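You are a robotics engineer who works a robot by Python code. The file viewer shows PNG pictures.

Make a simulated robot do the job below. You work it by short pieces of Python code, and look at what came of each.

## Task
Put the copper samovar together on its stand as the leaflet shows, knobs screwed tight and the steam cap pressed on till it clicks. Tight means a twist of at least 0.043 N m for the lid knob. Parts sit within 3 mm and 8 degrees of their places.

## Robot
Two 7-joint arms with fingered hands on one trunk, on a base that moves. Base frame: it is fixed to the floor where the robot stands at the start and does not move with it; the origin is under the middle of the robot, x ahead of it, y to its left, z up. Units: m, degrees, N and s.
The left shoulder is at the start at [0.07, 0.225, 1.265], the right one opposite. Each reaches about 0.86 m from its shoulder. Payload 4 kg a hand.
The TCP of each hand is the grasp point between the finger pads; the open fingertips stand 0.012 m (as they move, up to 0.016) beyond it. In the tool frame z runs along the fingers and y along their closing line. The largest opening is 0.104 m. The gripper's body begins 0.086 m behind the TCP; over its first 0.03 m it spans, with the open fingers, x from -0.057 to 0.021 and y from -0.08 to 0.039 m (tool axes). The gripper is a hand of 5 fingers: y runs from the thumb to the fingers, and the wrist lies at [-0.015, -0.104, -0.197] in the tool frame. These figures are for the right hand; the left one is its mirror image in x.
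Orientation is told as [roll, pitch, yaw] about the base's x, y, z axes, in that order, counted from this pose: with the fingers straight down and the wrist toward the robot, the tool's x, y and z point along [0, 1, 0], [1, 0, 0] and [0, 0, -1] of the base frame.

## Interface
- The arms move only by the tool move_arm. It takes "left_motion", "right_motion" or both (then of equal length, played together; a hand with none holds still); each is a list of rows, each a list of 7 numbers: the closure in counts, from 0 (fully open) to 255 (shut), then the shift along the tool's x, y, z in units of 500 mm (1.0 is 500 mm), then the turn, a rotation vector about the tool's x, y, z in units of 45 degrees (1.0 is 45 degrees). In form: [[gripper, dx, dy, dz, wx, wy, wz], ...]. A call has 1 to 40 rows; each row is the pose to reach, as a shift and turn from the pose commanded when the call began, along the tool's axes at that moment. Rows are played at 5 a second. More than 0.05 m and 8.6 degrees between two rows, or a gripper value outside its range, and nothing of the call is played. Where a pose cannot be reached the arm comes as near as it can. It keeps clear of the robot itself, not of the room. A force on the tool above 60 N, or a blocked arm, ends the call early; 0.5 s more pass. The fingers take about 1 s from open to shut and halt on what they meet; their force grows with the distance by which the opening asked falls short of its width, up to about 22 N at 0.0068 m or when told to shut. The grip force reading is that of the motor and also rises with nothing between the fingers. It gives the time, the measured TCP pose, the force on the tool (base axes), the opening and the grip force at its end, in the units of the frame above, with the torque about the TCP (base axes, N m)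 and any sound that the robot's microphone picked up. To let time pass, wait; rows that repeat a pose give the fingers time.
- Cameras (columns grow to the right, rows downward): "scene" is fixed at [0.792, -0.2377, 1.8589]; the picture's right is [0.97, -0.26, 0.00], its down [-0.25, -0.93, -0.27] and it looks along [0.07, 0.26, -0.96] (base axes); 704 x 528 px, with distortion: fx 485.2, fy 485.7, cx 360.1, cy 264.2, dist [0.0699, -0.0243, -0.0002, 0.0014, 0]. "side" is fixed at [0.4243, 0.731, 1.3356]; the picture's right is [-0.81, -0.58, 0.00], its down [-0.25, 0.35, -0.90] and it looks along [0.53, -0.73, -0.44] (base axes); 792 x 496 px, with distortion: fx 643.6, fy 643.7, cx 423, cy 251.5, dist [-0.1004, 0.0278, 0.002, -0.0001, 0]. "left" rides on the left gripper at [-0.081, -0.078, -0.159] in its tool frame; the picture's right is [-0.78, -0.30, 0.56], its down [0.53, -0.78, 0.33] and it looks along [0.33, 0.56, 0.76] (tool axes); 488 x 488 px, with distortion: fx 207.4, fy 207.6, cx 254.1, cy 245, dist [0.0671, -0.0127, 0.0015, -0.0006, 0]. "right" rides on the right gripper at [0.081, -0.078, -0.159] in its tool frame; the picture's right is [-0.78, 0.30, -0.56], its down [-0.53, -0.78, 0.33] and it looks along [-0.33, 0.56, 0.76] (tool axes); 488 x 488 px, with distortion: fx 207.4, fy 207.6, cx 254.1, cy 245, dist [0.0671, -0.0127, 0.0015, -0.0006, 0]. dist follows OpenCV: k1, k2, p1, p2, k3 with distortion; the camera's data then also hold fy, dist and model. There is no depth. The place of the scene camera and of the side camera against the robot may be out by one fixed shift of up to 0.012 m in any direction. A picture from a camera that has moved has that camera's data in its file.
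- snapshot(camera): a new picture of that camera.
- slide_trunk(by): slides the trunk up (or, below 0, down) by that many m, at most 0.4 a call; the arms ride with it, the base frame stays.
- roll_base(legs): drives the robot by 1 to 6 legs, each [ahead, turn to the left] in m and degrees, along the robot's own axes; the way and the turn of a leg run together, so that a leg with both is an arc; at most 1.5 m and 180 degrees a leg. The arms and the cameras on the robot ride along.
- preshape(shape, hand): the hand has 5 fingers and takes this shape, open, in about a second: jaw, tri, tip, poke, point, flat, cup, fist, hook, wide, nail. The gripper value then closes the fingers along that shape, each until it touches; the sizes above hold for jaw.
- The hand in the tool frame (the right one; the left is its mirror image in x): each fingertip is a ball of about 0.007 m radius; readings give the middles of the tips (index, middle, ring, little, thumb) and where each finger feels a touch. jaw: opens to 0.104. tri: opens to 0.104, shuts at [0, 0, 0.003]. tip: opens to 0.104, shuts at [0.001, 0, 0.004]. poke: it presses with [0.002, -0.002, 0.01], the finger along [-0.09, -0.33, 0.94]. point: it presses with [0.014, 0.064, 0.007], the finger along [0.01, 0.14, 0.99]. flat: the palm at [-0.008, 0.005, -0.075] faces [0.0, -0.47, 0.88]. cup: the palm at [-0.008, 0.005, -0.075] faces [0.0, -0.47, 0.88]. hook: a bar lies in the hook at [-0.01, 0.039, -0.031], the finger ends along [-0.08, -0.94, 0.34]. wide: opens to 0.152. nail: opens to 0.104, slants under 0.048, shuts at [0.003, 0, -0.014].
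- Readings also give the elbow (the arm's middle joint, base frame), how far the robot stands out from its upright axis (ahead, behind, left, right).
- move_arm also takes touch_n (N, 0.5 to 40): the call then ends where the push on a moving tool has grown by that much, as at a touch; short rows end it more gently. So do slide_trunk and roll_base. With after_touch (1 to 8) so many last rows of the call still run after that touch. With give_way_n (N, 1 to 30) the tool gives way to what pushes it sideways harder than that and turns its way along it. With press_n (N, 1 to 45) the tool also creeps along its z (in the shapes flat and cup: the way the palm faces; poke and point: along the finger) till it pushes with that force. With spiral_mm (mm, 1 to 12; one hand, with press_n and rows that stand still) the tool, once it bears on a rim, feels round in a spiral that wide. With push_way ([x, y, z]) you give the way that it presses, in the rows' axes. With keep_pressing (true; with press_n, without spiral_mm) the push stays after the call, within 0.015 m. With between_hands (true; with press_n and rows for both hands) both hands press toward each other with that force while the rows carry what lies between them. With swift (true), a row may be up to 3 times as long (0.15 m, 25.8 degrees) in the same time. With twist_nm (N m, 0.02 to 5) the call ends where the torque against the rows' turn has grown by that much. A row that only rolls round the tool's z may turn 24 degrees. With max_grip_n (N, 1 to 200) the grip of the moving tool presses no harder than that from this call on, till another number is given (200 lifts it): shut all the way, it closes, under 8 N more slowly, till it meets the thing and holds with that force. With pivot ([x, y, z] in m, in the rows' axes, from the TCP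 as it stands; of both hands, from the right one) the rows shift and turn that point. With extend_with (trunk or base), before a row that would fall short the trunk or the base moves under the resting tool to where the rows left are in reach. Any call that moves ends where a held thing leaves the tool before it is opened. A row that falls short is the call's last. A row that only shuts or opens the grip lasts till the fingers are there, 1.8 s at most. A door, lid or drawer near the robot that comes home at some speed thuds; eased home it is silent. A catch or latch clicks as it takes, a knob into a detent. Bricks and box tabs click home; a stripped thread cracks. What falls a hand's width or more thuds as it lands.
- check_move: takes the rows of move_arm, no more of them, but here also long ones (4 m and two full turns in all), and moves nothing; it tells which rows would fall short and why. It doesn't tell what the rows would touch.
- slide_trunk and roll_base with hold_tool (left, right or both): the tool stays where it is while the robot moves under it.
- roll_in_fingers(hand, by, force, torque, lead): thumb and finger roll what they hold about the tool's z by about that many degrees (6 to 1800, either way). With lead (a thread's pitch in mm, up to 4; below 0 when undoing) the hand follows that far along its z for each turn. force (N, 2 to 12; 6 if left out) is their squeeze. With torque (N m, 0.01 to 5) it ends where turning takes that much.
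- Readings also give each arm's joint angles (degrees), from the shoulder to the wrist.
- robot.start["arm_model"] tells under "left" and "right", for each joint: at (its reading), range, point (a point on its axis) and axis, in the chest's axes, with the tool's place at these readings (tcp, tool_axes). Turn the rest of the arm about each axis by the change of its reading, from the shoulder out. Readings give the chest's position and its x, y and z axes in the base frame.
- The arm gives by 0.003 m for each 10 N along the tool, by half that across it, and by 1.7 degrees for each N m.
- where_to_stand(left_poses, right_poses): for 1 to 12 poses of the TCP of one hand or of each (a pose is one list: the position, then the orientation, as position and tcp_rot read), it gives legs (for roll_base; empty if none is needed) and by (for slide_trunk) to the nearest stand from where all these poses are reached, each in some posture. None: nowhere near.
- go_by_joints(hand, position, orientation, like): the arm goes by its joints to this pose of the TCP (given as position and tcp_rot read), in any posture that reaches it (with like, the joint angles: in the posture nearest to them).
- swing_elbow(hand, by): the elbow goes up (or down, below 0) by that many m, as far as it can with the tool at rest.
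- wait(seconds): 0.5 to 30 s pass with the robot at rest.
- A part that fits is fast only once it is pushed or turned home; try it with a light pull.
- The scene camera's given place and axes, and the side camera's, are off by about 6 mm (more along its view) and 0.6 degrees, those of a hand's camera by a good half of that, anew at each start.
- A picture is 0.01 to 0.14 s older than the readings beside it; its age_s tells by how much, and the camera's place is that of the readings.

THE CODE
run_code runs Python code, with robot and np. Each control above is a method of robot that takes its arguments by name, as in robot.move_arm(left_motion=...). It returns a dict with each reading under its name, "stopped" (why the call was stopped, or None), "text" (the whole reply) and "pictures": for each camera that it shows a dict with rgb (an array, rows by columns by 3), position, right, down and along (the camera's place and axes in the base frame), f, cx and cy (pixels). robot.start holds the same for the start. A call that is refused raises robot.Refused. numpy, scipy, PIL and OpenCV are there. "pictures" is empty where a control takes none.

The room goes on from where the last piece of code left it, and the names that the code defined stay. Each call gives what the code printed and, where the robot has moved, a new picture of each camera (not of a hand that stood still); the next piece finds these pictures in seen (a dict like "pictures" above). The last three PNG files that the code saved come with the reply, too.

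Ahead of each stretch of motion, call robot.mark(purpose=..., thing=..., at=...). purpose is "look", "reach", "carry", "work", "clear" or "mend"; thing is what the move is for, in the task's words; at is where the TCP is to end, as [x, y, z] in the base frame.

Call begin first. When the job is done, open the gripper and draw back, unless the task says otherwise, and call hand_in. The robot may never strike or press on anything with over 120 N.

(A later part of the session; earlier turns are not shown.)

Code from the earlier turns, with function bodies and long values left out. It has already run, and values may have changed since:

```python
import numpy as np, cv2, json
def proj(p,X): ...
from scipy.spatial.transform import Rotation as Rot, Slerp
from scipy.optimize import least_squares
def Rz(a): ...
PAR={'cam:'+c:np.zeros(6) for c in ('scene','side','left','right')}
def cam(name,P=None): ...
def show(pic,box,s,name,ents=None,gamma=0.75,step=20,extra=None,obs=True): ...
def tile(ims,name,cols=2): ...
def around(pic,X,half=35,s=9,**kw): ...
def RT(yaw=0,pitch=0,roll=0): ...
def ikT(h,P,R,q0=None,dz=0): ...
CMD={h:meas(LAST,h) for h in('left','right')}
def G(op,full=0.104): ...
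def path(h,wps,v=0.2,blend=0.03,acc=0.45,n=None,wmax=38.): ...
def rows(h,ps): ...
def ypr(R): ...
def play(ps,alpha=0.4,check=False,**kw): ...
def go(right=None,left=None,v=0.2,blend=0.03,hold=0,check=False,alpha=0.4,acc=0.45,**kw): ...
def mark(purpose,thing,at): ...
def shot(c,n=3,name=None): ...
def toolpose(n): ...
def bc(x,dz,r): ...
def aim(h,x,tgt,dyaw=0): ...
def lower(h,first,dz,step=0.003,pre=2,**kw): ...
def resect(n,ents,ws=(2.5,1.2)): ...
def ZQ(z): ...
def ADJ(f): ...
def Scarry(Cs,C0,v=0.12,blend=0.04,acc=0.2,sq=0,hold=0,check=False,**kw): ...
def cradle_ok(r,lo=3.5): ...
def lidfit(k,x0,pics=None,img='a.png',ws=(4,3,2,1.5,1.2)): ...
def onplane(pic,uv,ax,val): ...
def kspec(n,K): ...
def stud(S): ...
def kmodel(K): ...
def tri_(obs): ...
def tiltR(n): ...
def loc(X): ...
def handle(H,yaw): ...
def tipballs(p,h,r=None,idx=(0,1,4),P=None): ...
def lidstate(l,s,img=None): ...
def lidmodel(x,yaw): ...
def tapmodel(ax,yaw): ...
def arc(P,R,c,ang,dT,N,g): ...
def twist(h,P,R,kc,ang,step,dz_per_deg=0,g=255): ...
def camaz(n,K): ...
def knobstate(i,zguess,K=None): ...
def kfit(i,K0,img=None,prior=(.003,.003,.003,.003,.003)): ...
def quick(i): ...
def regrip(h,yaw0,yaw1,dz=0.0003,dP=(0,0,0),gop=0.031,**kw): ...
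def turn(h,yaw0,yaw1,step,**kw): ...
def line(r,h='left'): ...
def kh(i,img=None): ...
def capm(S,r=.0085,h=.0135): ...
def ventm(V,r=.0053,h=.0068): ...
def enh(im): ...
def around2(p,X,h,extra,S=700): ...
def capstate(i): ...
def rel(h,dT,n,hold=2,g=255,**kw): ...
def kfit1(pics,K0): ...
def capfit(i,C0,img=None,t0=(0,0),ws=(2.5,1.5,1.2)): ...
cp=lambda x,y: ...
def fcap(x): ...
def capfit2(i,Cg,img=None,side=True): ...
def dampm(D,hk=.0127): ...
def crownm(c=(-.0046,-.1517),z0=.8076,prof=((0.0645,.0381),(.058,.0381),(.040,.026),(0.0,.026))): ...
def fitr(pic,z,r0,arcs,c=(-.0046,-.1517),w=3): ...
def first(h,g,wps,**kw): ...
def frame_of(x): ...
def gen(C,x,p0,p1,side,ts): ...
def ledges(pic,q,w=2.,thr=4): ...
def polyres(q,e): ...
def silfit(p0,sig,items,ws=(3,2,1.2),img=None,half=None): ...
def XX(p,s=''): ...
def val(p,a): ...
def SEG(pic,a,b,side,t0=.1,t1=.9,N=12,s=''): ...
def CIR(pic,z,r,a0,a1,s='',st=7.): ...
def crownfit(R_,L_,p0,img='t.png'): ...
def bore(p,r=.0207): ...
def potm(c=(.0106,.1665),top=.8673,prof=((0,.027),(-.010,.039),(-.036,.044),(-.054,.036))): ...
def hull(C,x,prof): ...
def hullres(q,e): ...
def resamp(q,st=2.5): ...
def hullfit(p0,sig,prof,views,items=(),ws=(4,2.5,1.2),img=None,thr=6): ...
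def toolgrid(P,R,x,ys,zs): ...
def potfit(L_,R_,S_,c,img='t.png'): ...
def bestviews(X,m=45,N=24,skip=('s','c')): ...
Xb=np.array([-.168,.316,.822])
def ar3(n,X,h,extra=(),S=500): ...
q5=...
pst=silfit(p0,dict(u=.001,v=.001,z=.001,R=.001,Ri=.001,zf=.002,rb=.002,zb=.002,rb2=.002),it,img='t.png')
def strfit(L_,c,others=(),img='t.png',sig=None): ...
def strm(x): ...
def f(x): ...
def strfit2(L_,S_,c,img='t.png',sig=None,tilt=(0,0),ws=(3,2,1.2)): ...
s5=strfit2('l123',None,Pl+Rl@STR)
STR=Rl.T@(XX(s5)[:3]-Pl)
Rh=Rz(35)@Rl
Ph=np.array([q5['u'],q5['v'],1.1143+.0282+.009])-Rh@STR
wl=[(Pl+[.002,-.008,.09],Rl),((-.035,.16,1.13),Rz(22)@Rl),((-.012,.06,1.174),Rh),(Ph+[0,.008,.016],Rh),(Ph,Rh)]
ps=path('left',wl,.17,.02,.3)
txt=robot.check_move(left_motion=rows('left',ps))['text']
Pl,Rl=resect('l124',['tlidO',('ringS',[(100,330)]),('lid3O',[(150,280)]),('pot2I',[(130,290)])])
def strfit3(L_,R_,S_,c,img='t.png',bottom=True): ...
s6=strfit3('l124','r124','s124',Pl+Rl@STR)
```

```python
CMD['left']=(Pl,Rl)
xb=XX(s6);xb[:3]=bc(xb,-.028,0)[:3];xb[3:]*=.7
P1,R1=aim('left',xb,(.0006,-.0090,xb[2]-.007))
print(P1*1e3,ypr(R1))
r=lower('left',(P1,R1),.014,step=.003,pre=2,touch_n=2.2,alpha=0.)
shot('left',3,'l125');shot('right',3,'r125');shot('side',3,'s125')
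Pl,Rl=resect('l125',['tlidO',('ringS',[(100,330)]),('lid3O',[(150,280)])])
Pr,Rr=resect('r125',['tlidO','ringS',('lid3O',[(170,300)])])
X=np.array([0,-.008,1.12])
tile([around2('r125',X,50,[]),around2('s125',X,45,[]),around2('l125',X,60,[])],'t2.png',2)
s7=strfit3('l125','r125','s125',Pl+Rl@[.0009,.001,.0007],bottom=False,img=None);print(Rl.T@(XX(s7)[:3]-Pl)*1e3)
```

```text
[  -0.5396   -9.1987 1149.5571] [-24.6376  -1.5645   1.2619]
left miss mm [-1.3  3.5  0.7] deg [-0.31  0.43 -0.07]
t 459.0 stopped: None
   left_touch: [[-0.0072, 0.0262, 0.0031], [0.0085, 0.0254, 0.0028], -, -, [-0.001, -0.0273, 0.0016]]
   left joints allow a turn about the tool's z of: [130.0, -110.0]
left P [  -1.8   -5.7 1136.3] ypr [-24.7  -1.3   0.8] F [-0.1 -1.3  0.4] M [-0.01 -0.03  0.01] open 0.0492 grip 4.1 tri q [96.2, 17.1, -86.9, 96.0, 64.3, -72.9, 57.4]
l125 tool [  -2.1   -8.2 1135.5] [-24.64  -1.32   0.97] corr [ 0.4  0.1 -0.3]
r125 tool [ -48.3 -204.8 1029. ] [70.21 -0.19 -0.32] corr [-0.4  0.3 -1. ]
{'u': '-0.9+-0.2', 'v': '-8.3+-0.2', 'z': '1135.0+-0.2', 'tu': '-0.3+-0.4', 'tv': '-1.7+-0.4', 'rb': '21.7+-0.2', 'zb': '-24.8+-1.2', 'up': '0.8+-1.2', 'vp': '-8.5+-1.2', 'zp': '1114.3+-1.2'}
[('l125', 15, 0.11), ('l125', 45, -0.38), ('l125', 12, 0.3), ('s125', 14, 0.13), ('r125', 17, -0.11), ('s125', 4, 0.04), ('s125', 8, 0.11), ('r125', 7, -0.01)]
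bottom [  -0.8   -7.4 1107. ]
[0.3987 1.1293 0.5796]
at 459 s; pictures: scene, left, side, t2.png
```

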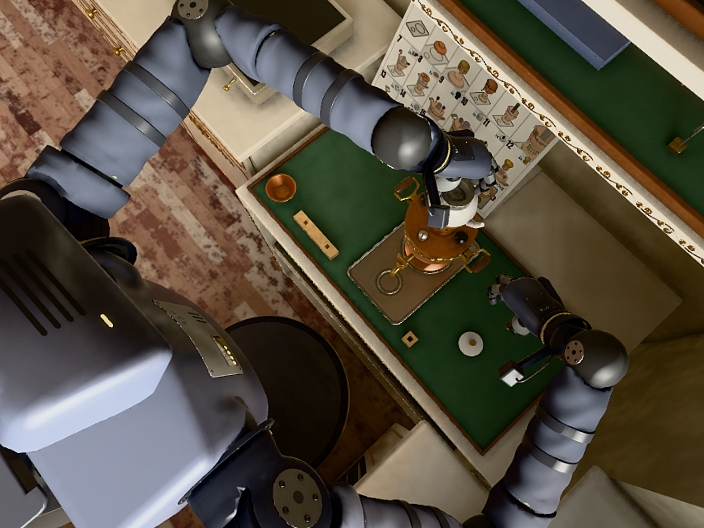

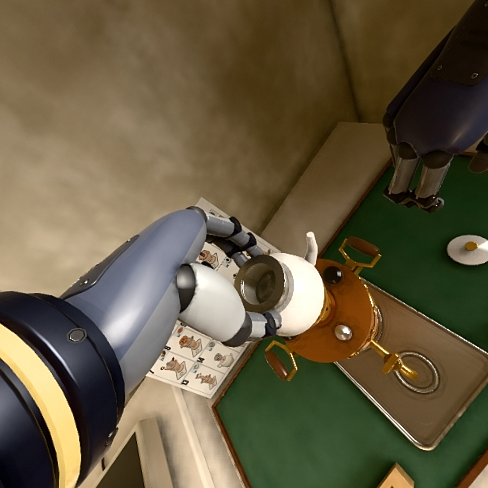

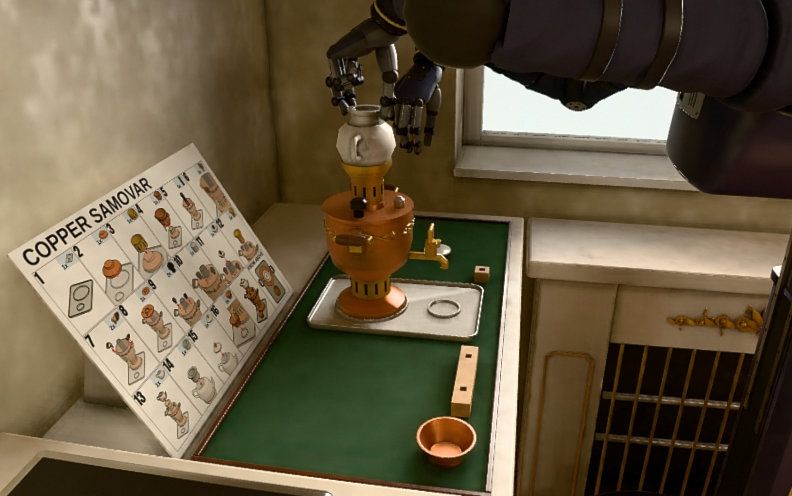

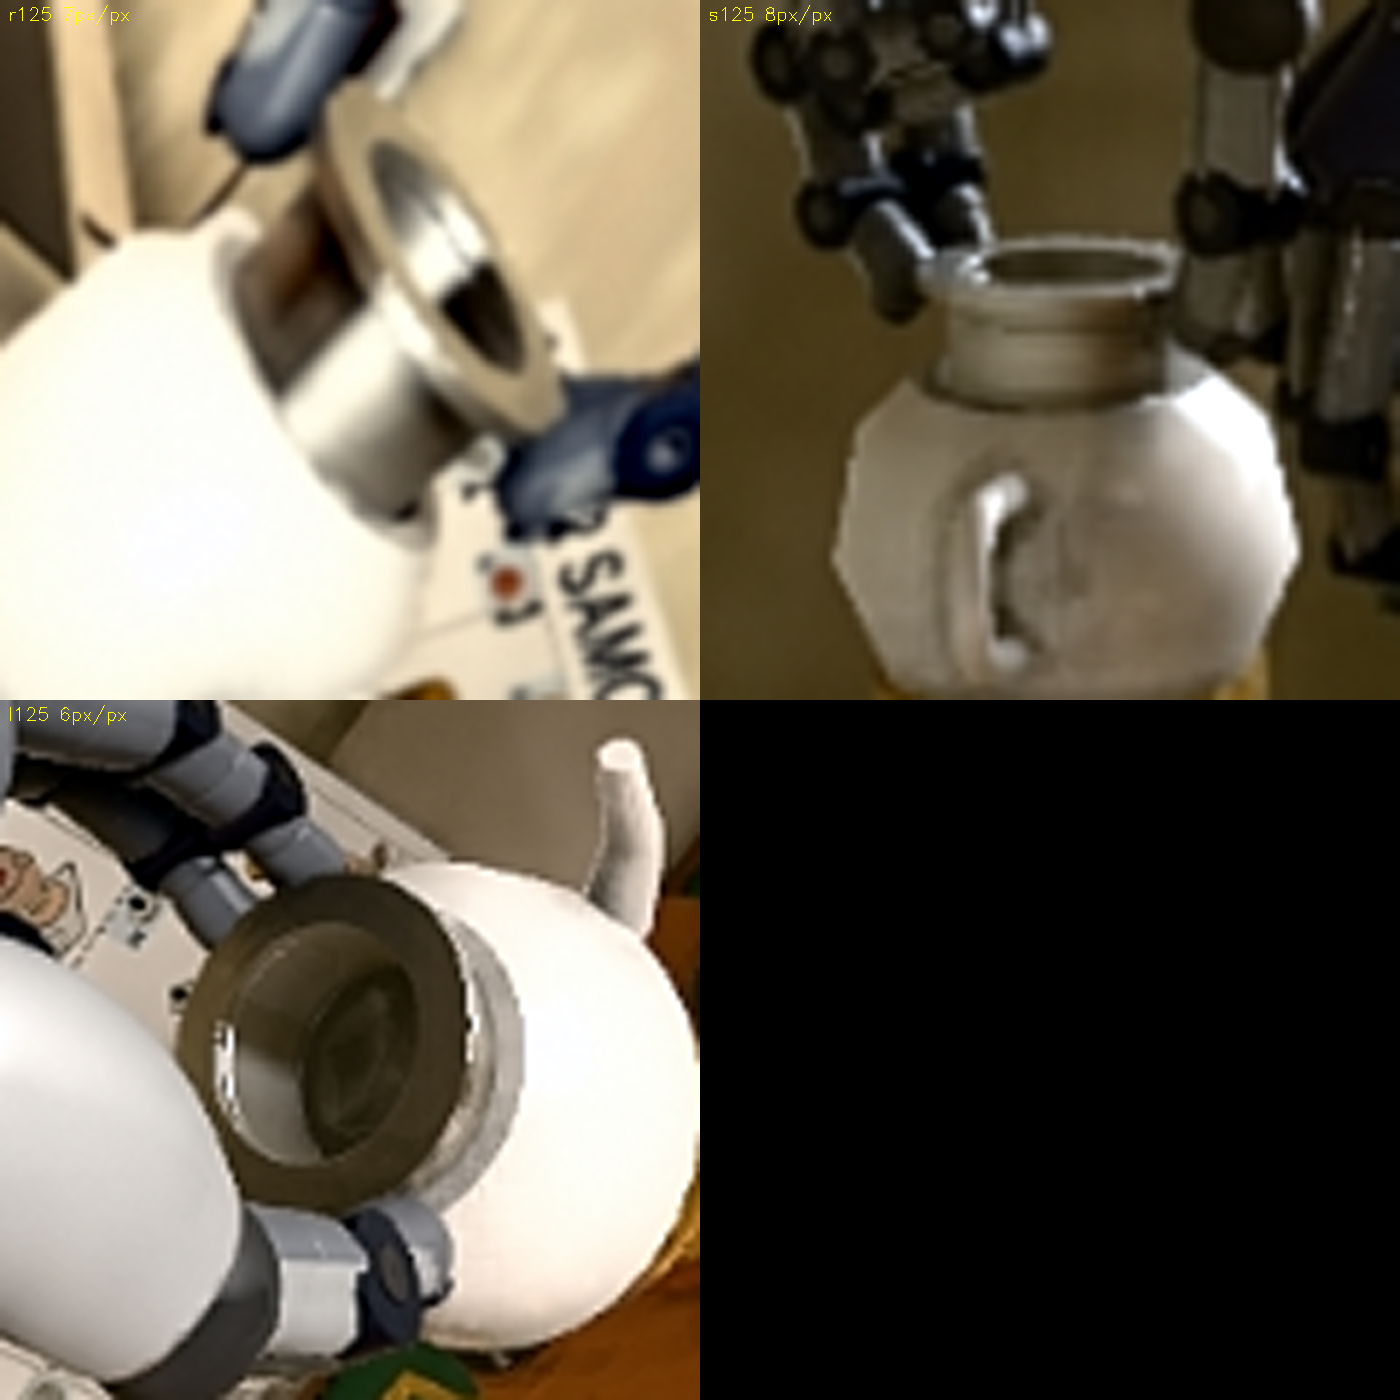

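```python
CMD['left']=(Pl,Rl)
R1=Rot.from_rotvec([np.radians(-.8),0,0]).as_matrix()@Rl
r=lower('left',(Pl+[.0010,-.0004,-.003],R1),.0098,step=.003,pre=1,touch_n=2.2,alpha=0.)
print(r.get('left_touch'))
shot('left',3,'l126');shot('right',3,'r126');shot('side',3,'s126')
Pl,Rl=resect('l126',['tlidO',('ringS',[(100,330)]),('lid3O',[(150,280)])])
Pr,Rr=resect('r126',['tlidO','ringS',('lid3O',[(170,300)])])
X=np.array([0,-.008,1.115])
tile([around2('r126',X,50,[]),around2('s126',X,45,[]),around2('l126',X,60,[])],'t2.png',2)
```

```text
left miss mm [0.4 1.2 0.8] deg [-0.06 -0.03  0.02]
t 460.8 stopped: stopped in row 5 (left hand): the force on the tool changed by as much as was asked; the commanded pose now lies on the row's line, as far along as the tool got
   left_touch: [[-0.0077, 0.0271, 0.0029], [0.0068, 0.0263, 0.0058], -, -, [0.0008, -0.0281, 0.0007]]
   left joints allow a turn about the tool's z of: [130.0, -110.0]
   stopped in row 5 (left hand): the force on the tool changed by as much as was asked; the commanded pose now lies on the row's line, as far along as the tool got
left P [  -0.8   -7.4 1123.5] ypr [-24.6  -1.7   0.2] F [0.3 0.2 0.6] M [-0.07 -0.01 -0.03] open 0.0493 grip 3.9 tri q [94.7, 17.6, -87.3, 96.6, 62.6, -71.7, 58.2]
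[[-0.0077, 0.0271, 0.0029], [0.0068, 0.0263, 0.0058], None, None, [0.0008, -0.0281, 0.0007]]
l126 tool [  -1.2   -8.4 1122.6] [-24.62  -1.69   0.33] corr [ 0.2 -0.  -0.5]
r126 tool [ -48.3 -204.8 1028.8] [70.18 -0.19 -0.33] corr [-0.4  0.3 -1.1]
at 461 s; pictures: scene, left, side, t2.png
```

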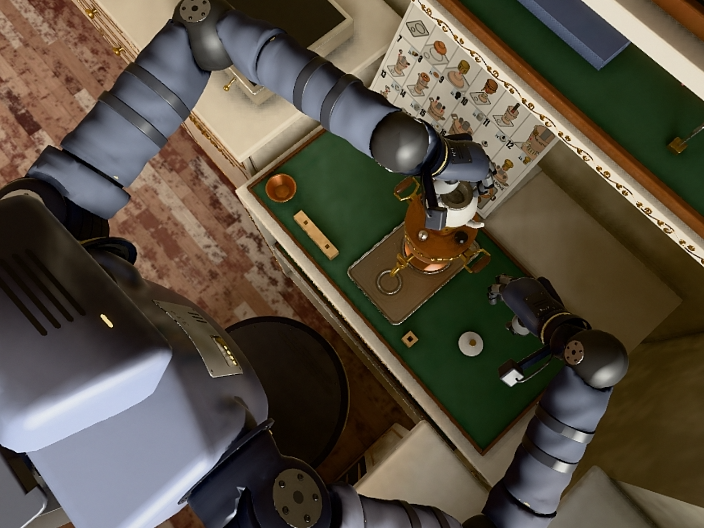

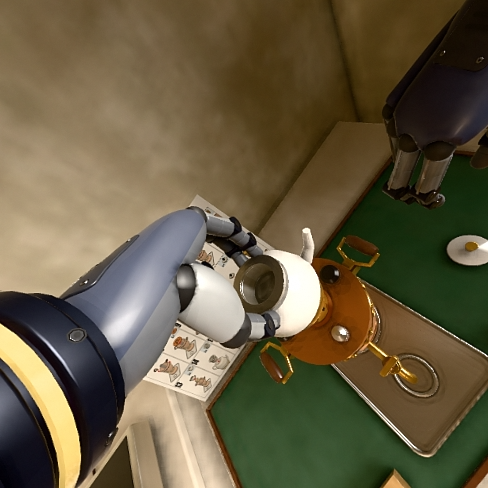

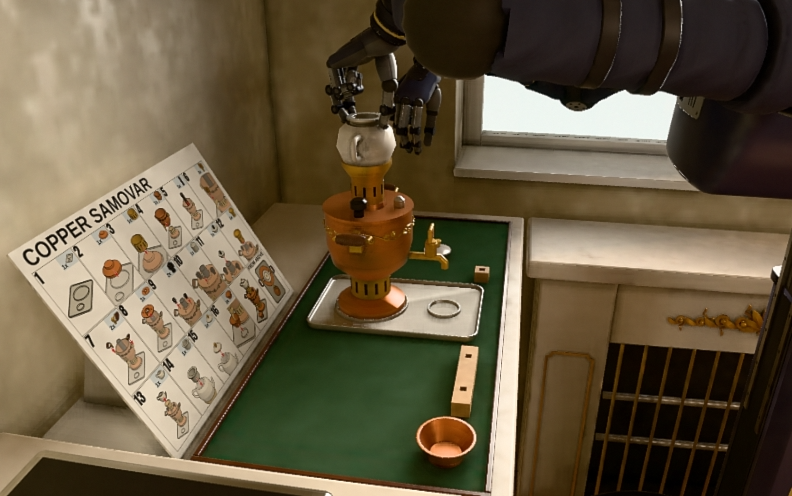

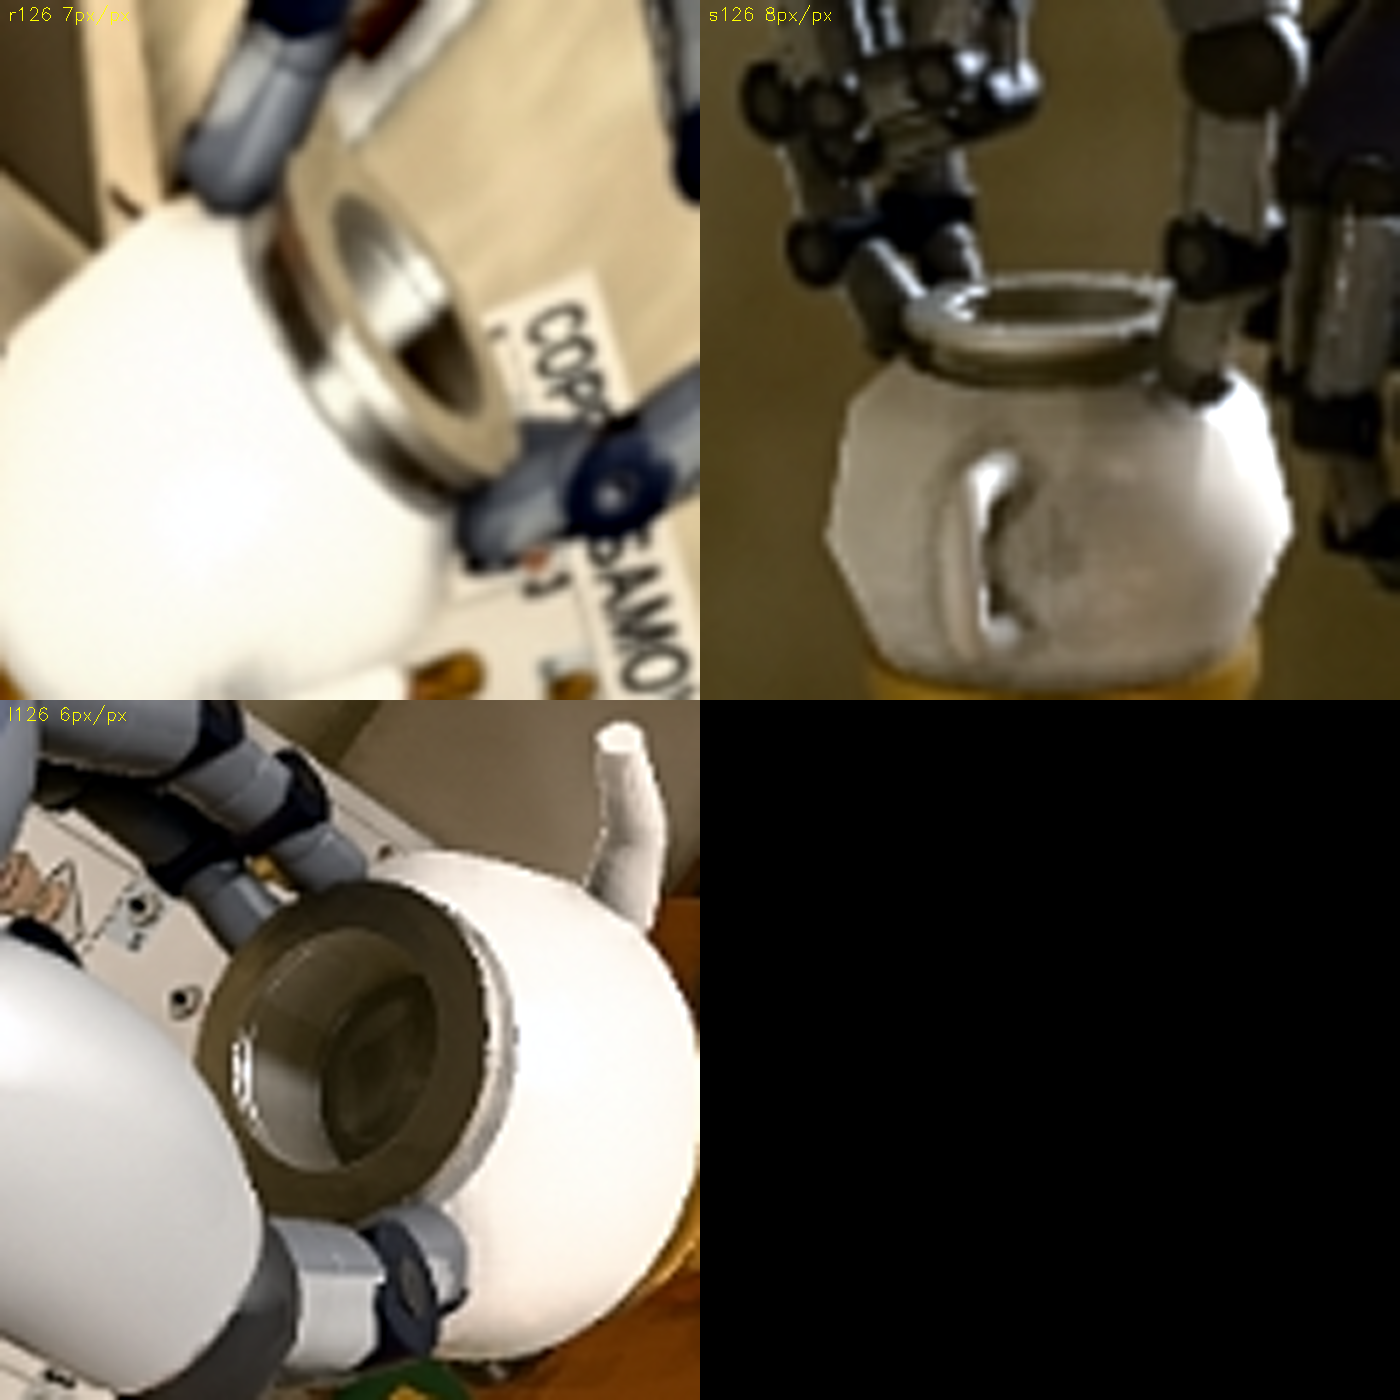

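```python
p0=dict(u=-.168,v=.3161,z=.8348,R=.0352,Ri=.0322,zk=-.024,rk=.0232,zf=-.0235,rf=.0195)
it=[]
for n in ('l117','l119','l123','s116'):
    a=camaz(n,XX(p0));it+=[CIR(n,0,'R',a+100,a+260),CIR(n,0,'Ri',0,355)]
for n in ('l117','l119'): it+=[CIR(n,'zf','rf',0,355)]
it+=[CIR('s116','zk','rk',camaz('s116',Xb)-55,camaz('s116',Xb)+55),CIR('l56','zk','rk',camaz('l56',Xb)-50,camaz('l56',Xb)+50),CIR('l57','zk','rk',camaz('l57',Xb)-50,camaz('l57',Xb)+50),CIR('s116','zf','rf',230,340)]
pb=silfit(p0,dict(u=.001,v=.001,z=.001,R=.001,Ri=.001,zk=.003,rk=.003,zf=.003,rf=.003),it,img='t.png')
Pd,Rd=toolpose('r101')
g=toolgrid(Pd,Rd,0,[-.04,-.02,0,.02,.04,.06],[-.10,-.08,-.06,-.04,-.02,0])
tile([show('l101',(70,0,230,160),4.4,None,ents=[],extra=g),around('s117',np.array([-.11,-.008,.88]),45,7.8,gamma=.6),around('s126',np.array([-.11,-.008,.88]),60,5.8,gamma=.6,extra=[PAR['c:ringS']]),around('l113',np.array([-.11,-.008,.87]),70,5,gamma=.6,extra=[PAR['c:ringS']])],'t2.png',2)
```

```text
{'u': '-168.1+-0.1', 'v': '316.2+-0.1', 'z': '834.8+-0.2', 'R': '35.1+-0.1', 'Ri': '31.9+-0.1', 'zk': '-21.6+-1.2', 'rk': '25.2+-1.1', 'zf': '-24.7+-0.4', 'rf': '18.5+-0.1'}
[('l117', 22, -0.19), ('l117', 50, -0.17), ('l119', 22, 0.31), ('l119', 50, 0.11), ('l123', 22, -0.1), ('l123', 50, -0.19), ('s116', 22, 0.06), ('s116', 50, 0.25), ('l117', 50, -0.01), ('l119', 50, -0.01), ('s116', 12, 0.02), ('l56', 14, 0.01), ('l57', 13, 0.03), ('s116', 15, 0.23)]
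at 461 s; pictures: t2.png
```

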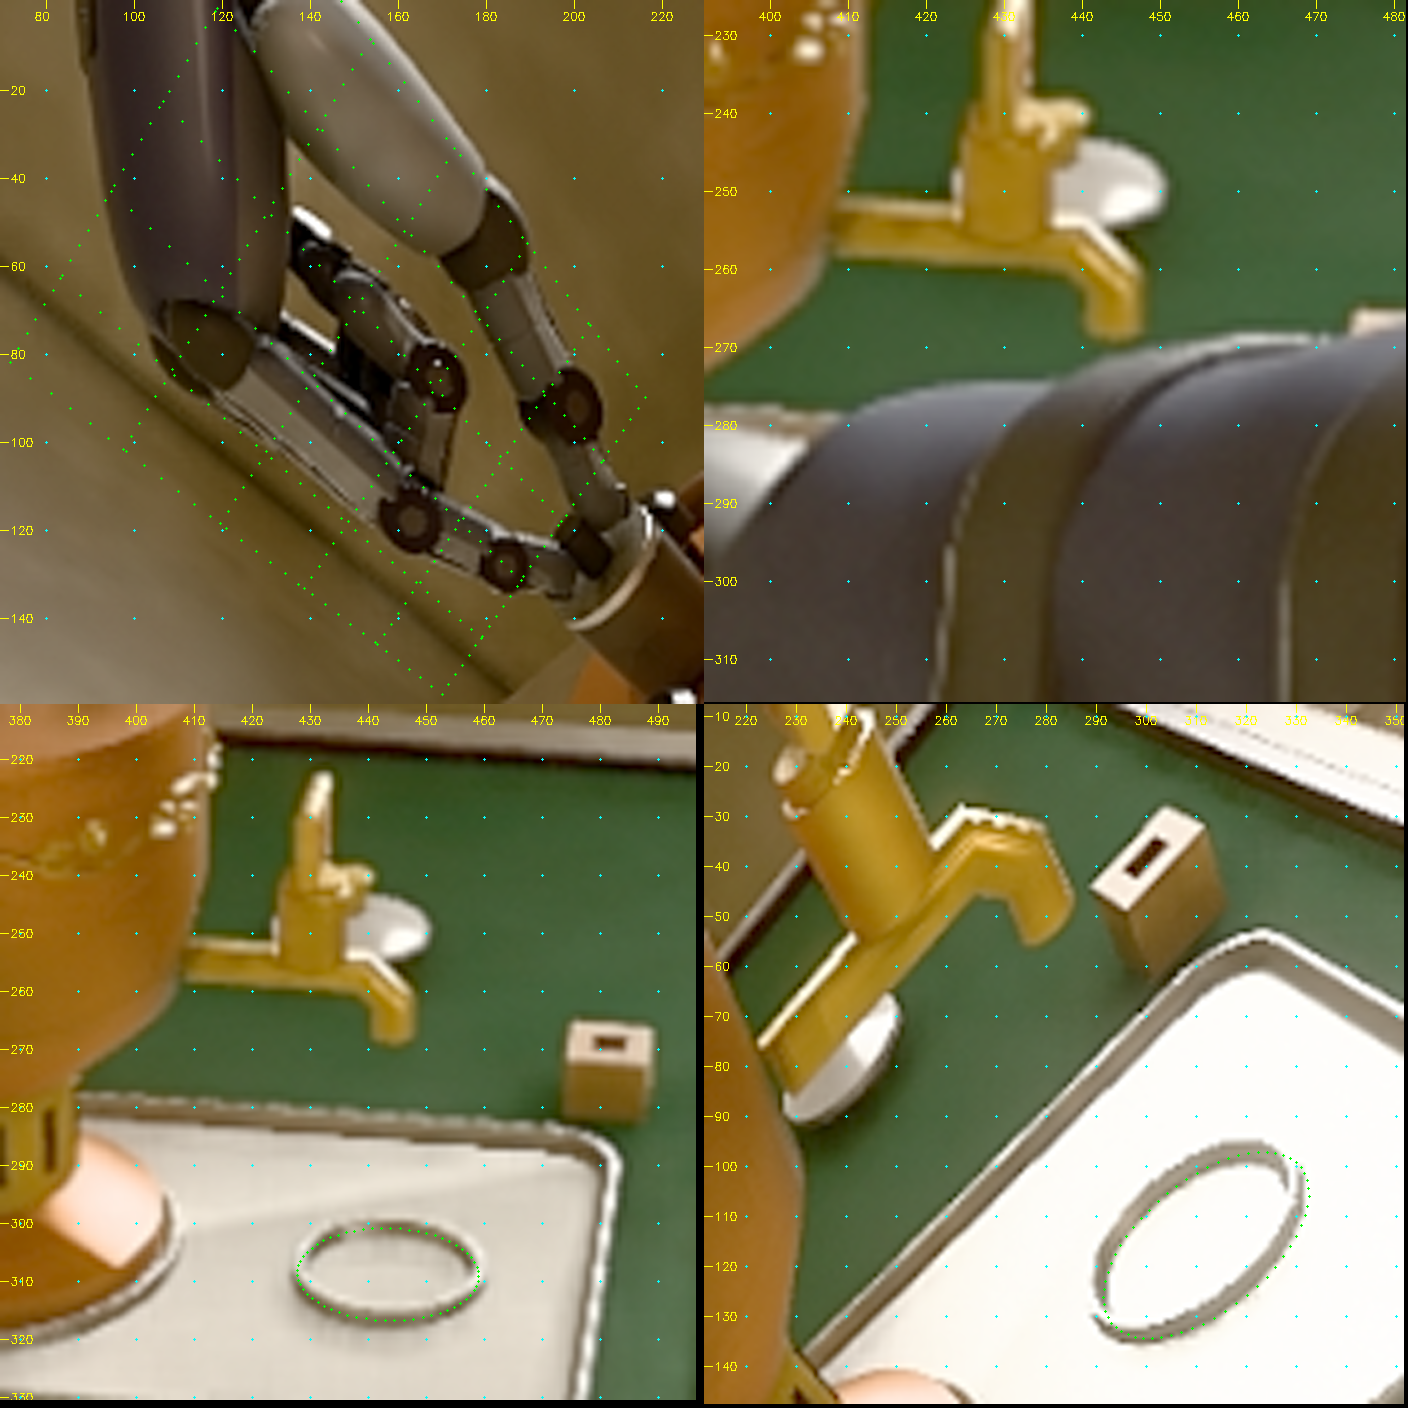

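```python
def onplane(pic,px,P,R,x=0.):
    C=cam(pic);s=least_squares(lambda a:proj(C,P+R@[x,a[0],a[1]])-px,[0,-.03],x_scale=.01);return (s.x*1e3).round(1)
for nm,px in (('MCP',(117,78)),('MCPd',(106,82)),('MCPd2',(114,90)),('PIP',(163,117.5)),('PIPd',(160,124.5)),('DIP',(184,128.5)),('DIPd',(182.5,134)),('tip',(196,129)),('thIP',(199,92)),('thMP',(181,56)),('hand',(94,40))):
    print(nm,onplane('l101',np.array(px,float),Pd,Rd))
print('wall slope inner',np.degrees(np.arctan2(pb['Ri']-pb['rf'],-pb['zf'])),'outer',np.degrees(np.arctan2(pb['R']-pb['rk'],-pb['zk'])))
bm=lambda x:[bc(x,0,.0351),bc(x,0,.0319),bc(x,-.0247,.0185),bc(x,-.0235,.0235),bc(x,-.0272,.022)]
xb0=np.array([-.1681,.3162,.8348,0,0])
tile([ar3(n,Xb,h,bm(xb0) if k else (),S=520) for k in (0,1) for n,h in (('s116',36),('l57',45),('r111',28))],'t2.png',3)
```

```text
MCP [ 29.9 -77.2]
MCPd [ 39.8 -82. ]
MCPd2 [ 40.7 -74.6]
PIP [ 28.2 -29.4]
PIPd [ 36.6 -28.1]
DIP [20.7 -5.5]
DIPd [27.  -3.4]
tip [10.7  6. ]
thIP [-22.5 -13.8]
thMP [-32.3 -45.4]
hand [  18.6 -101.2]
wall slope inner 28.437815969328053 outer 24.607173126192013
at 461 s; pictures: t2.png
```

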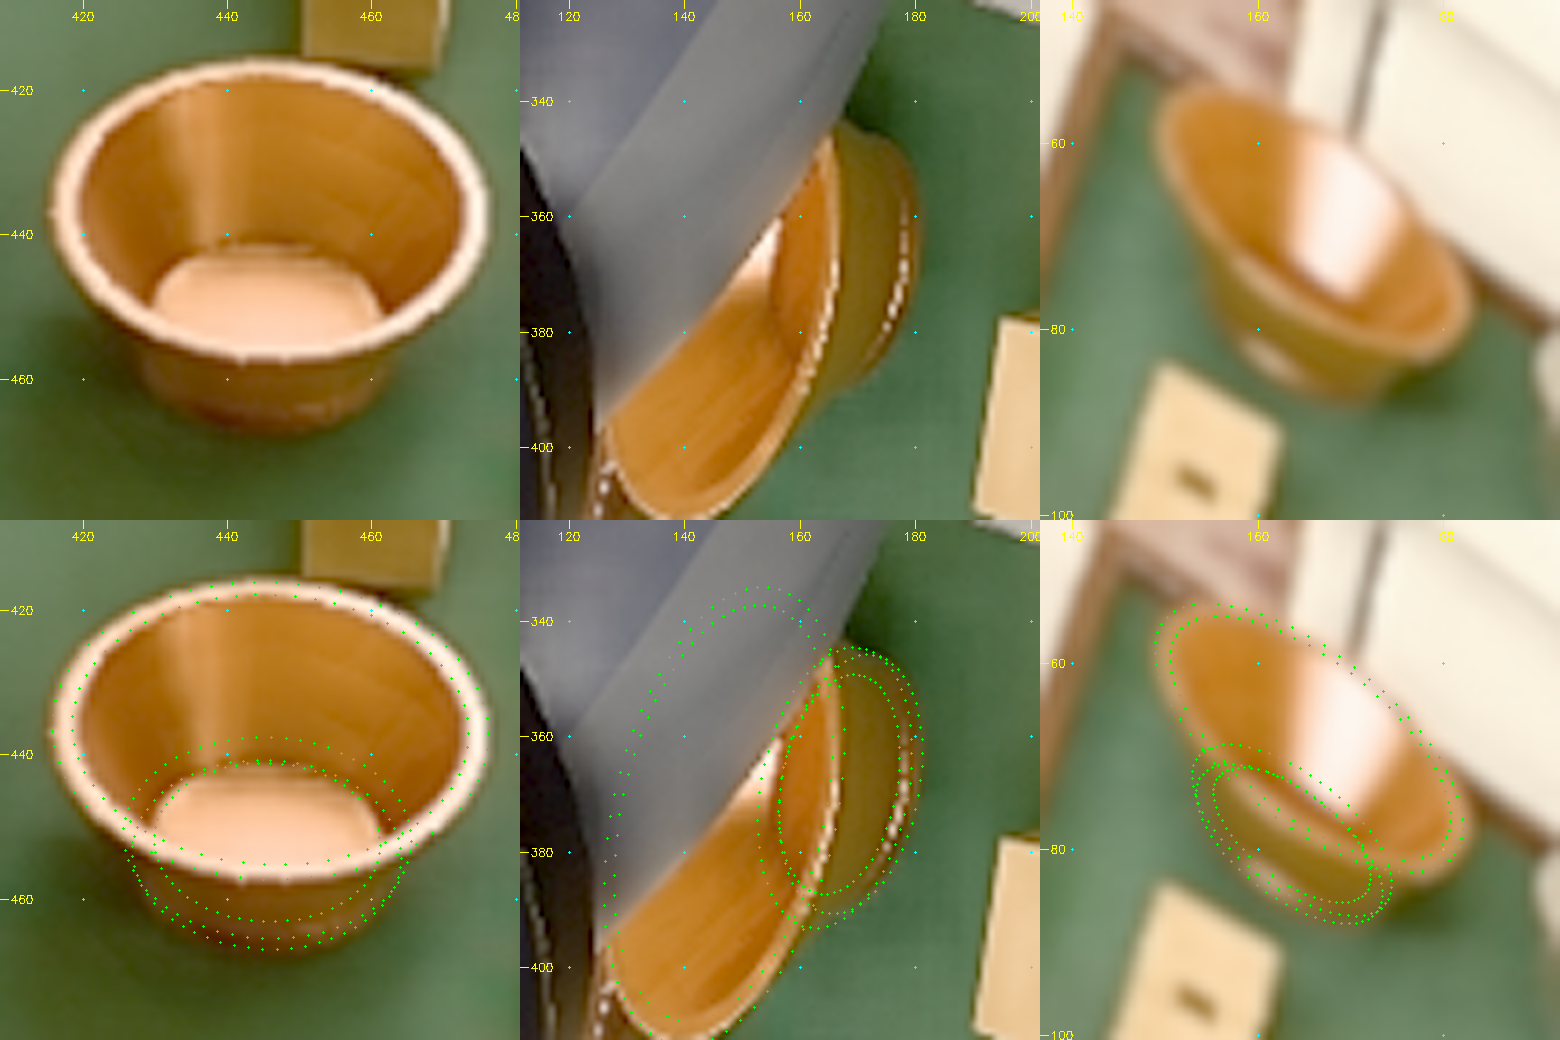

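```python
SL=28.4
def bowlpose(c,yaw,s=.0045,extra=0.):
    R=RT(yaw,-SL-extra,0);d=Rz(yaw)@[-1.,0,0];m=np.array(c[:3])+d*.0335
    return m+(s*(RT(yaw,-SL,0)@[0,0,1.])),R
Pb,Rb=bowlpose(xb0,-40);print(Pb*1e3,Rb@[0,0,1.],Rb@[0,1.,0])
for nm,(Pq,Rq) in (('pick',(Pb,Rb)),('place',bowlpose([-.121,-.0085,.8372],-50))):
    o=ikT('left',Pq,Rq,q0=[40,60,-70,100,70,-30,-20]);print(nm,np.round(o[0]),round(o[1],4),round(o[2]),'wrist',((Pq+Rq@[.015,-.104,-.197])*1e3).round(0))
CMD['left']=(Pl,Rl)
mark('clear','strainer',Pl+[0,0,.03])
r=play({'left':[(Pl,Rl,G(.068)),(Pl+[0,0,.004],Rl,G(.076)),(Pl+[0,0,.012],Rl,G(.076))]},alpha=0.,max_grip_n=200)
Hb=Pb-.032*Rb[:,2]
wl=[(Pl+[-.002,.004,.034],Rl,G(.076)),((-.06,.12,1.15),RT(-30,-6),G(.06)),((-.185,.315,.99),RT(-40,-24),G(.03)),(Pb-.07*Rb[:,2],Rb,G(.022)),(Hb,Rb,G(.022))]
go(left=wl,v=.2,blend=.018,check=True)
```

```text
[-192.1229  336.3576  830.8416] [ 0.3643 -0.3057 -0.8796] [ 0.6738 -0.5654  0.4756]
pick [ 10.  80. -69. 108.  57.  24.  -5.] 0.0 36 wrist [-324.  467.  955.]
place [ 11.  30. -56. 108.  12. -24.  15.] 0.0 36 wrist [-249.  167.  957.]
left miss mm [-0.1  0.3  3.8] deg [0.05 0.18 0.02]
t 462.6 stopped: None
   left joints allow a turn about the tool's z of: [130.0, -110.0]
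left P [  -1.3   -8.1 1138.4] ypr [-24.6  -1.5   0.3] F [-0.4  0.6 -0.3] M [-0.   -0.03  0.01] open 0.0745 grip 0.0 tri q [95.7, 17.5, -86.2, 96.2, 64.0, -72.7, 57.4]
every row is in reach
left fingertips at the last pose, as now bent (base frame): [[0.729, 0.244, 0.879], [0.734, 0.261, 0.879], [0.666, 0.294, 0.906], [0.665, 0.306, 0.912], [0.654, 0.271, 0.837]]
at 463 s; pictures: scene, left, side
```

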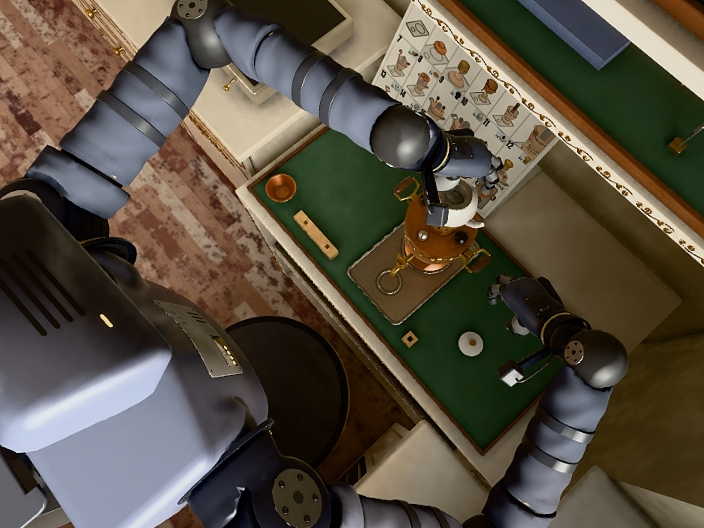

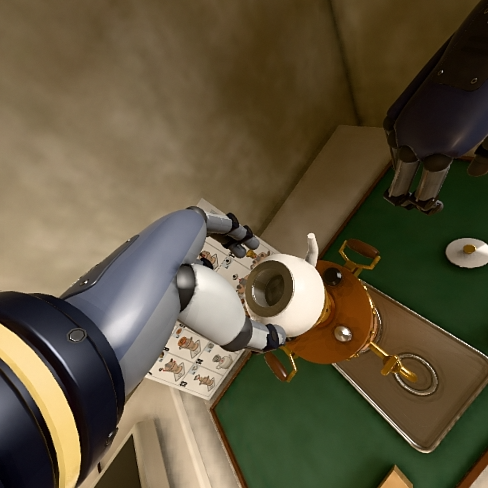

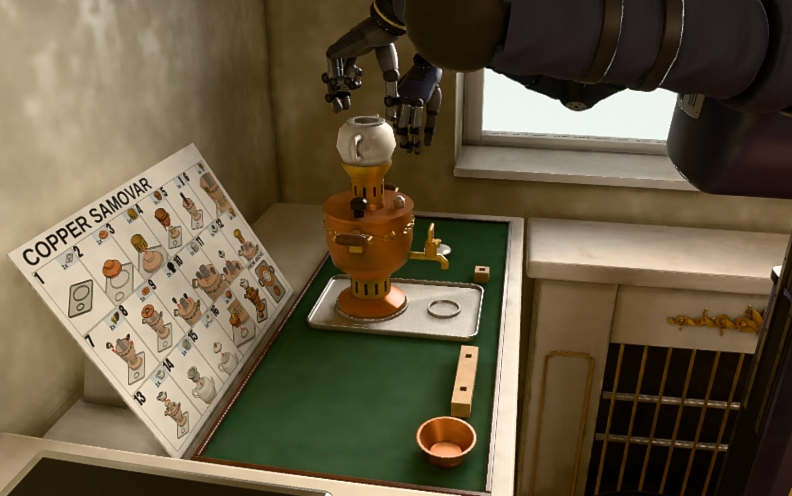

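```python
shot('left',3,'l127');shot('right',3,'r127');shot('side',3,'s127')
Pl,Rl=resect('l127',['tlidO',('ringS',[(100,330)]),('lid3O',[(150,280)])])
Pr,Rr=resect('r127',['tlidO','ringS',('lid3O',[(170,300)])])
p0=dict(pst);p0.update(u=.0005,v=-.0088,z=1.1172,tu=0,tv=0);c=XX(p0)[:3];a=camaz('l127',c);b=camaz('r127',c);e=camaz('s127',c)
it=[CIR('l127',0,'R',a+100,a+205),CIR('l127',0,'Ri',a-120,a+200),CIR('l127','zf','R',a-50,a+70),CIR('r127',0,'R',b+110,b+250),CIR('r127',0,'Ri',0,355),CIR('s127',0,'Ri',0,355)]
s8=silfit(p0,dict(u=.002,v=.002,z=.002,tu=.04,tv=.04),it,img='t.png',ws=(2,1.2))
def onz(pic,px,z):
    C=cam(pic);s=least_squares(lambda a:proj(C,np.r_[a,z])-px,[0,.3],x_scale=.01);return (s.x*1e3).round(0)
for px in ((262,104),(353,42),(228,83),(238,190),(340,105)): print(px,[onz('c111',np.array(px,float),z) for z in(.84,.88)])
tile([show('c117',(130,0,400,230),3,None,ents=[]),show('r111',(120,0,340,130),3.5,None,ents=[])],'t2.png',2)
```

```text
l127 tool [  -1.6   -8.5 1137.5] [-24.62  -1.54   0.4 ] corr [-0.1  0.3  0.2]
r127 tool [ -48.4 -204.9 1029.1] [70.2  -0.19 -0.34] corr [-0.4  0.3 -1. ]
{'u': '0.3+-0.1', 'v': '-8.4+-0.2', 'z': '1117.9+-0.1', 'tu': '0.7+-0.4', 'tv': '0.5+-0.3'}
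[('l127', 15, -0.08), ('l127', 45, -0.08), ('l127', 14, 0.15), ('r127', 18, 0.05), ('r127', 49, 0.04), ('s127', 50, -0.1)]
(262, 104) [array([-69., 510.]), array([-80., 484.])]
(353, 42) [array([207., 501.]), array([186., 475.])]
(228, 83) [array([-97., 606.]), array([-106.,  577.])]
(238, 190) [array([-246.,  371.]), array([-249.,  351.])]
(340, 105) [array([ 71., 388.]), array([ 55., 367.])]
at 463 s; pictures: t.png, t2.png
```

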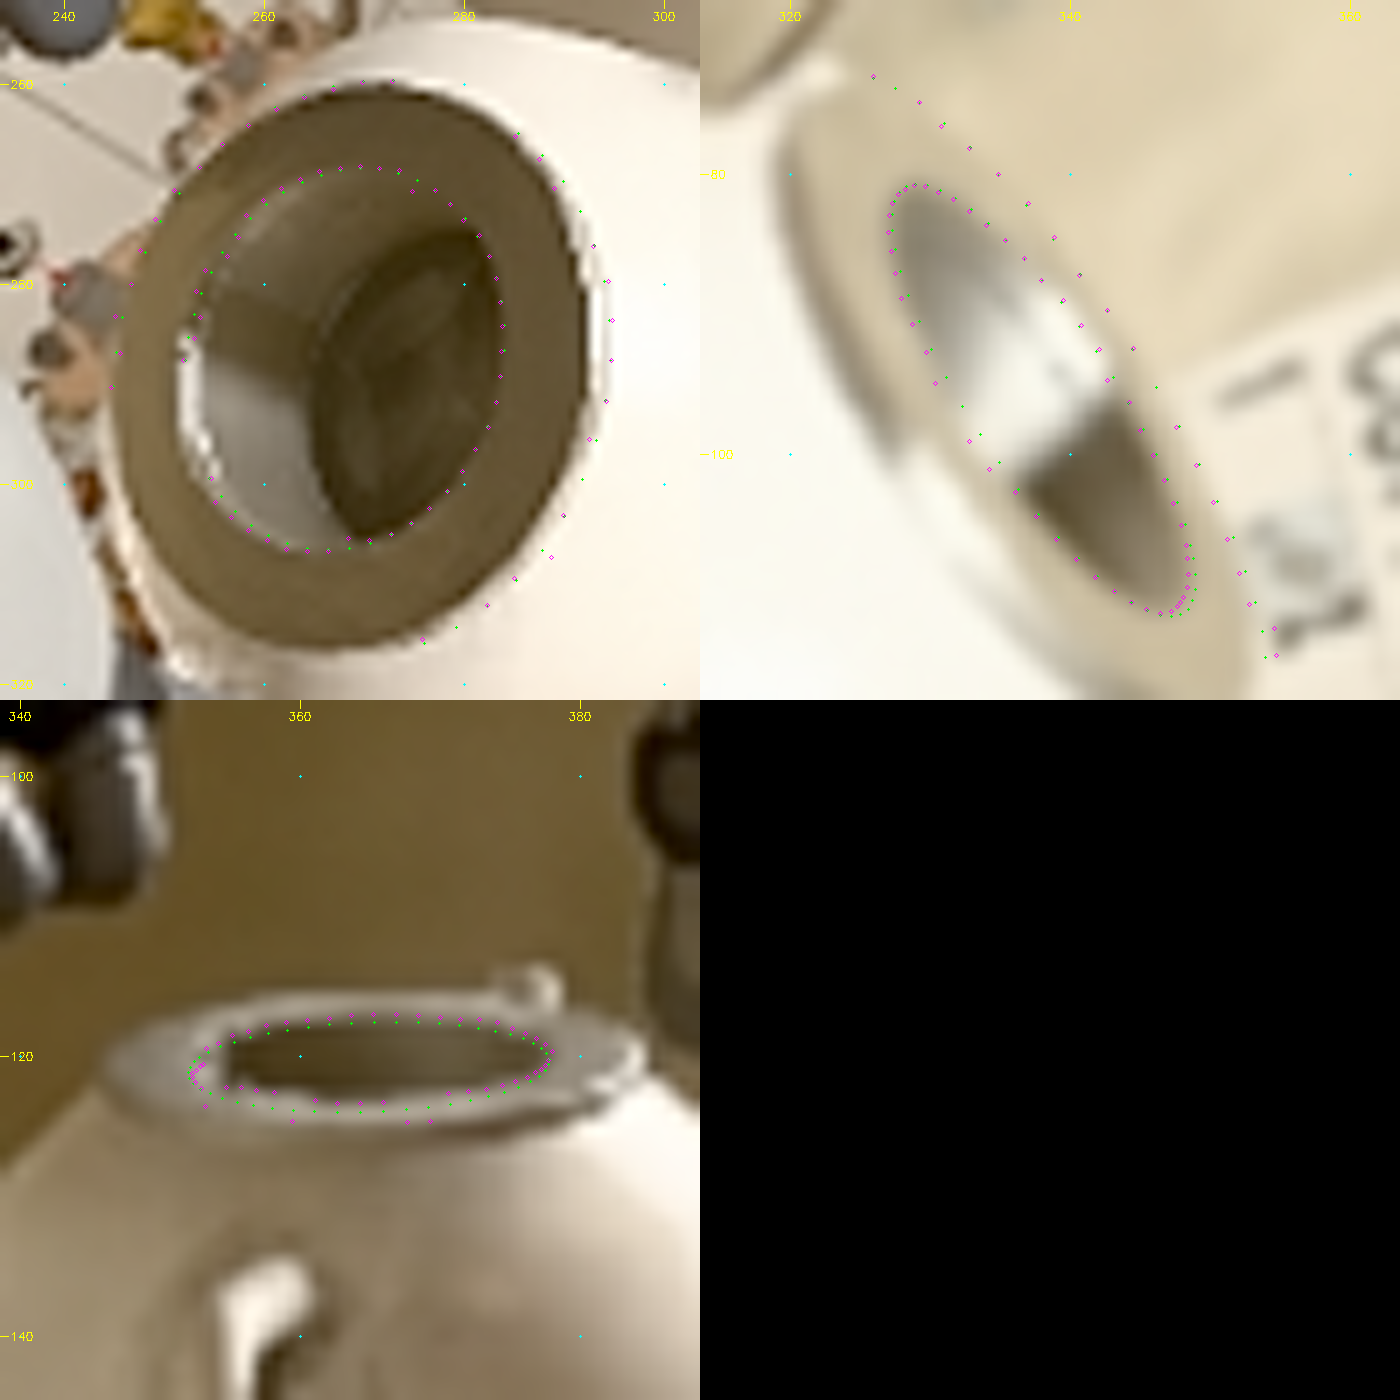

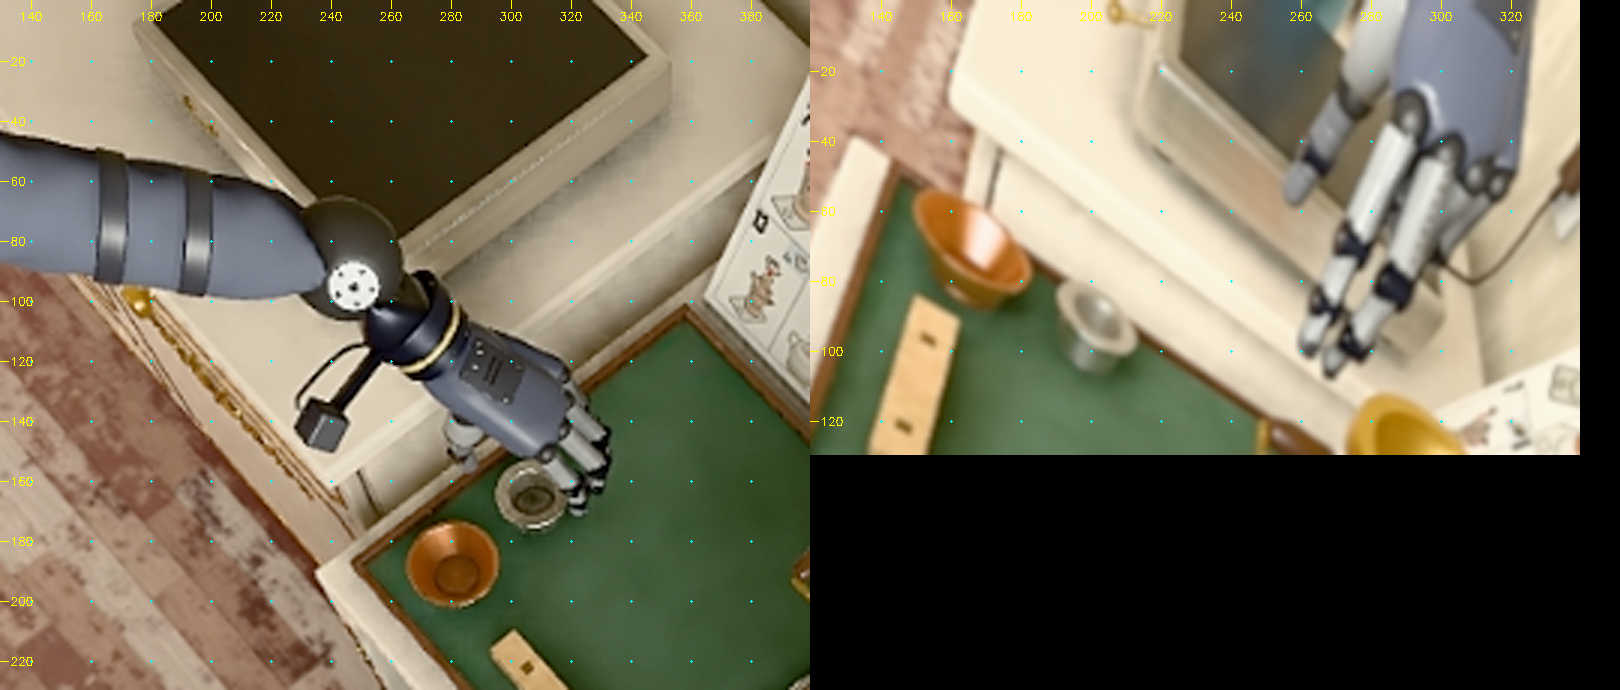

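```python
PAR['c:str2I']=np.r_[s8['u'],s8['v'],s8['z'],.0188]
obs={'c117':(240.5,160.5),'r111':(160.5,27)}
s=least_squares(lambda x:np.concatenate([proj(cam(n),x)-q for n,q in obs.items()]),[-.2,.42,.85],x_scale=.01);print((s.x*1e3).round(0),s.fun.round(1))
for nm,t in (('thumb base',(0,-.068,-.10)),('body',(.03,-.08,-.116)),('body2',(.057,-.08,-.116)),('ring',(.015,-.10,-.13)),('wrist low',(.015,-.15,-.18)),('cam',(-.081,-.078,-.159))): print(nm,((Pb+Rb@np.array(t))*1e3).round(0))
```

```text
[-199.  422.  845.] [-0.3  0.4  0.5 -0. ]
thumb base [-274.  405.  886.]
body [-269.  440.  895.]
body2 [-252.  461.  895.]
ring [-297.  444.  898.]
wrist low [-349.  488.  918.]
cam [-355.  367.  934.]
at 463 s; pictures: none, as the robot has not moved
```

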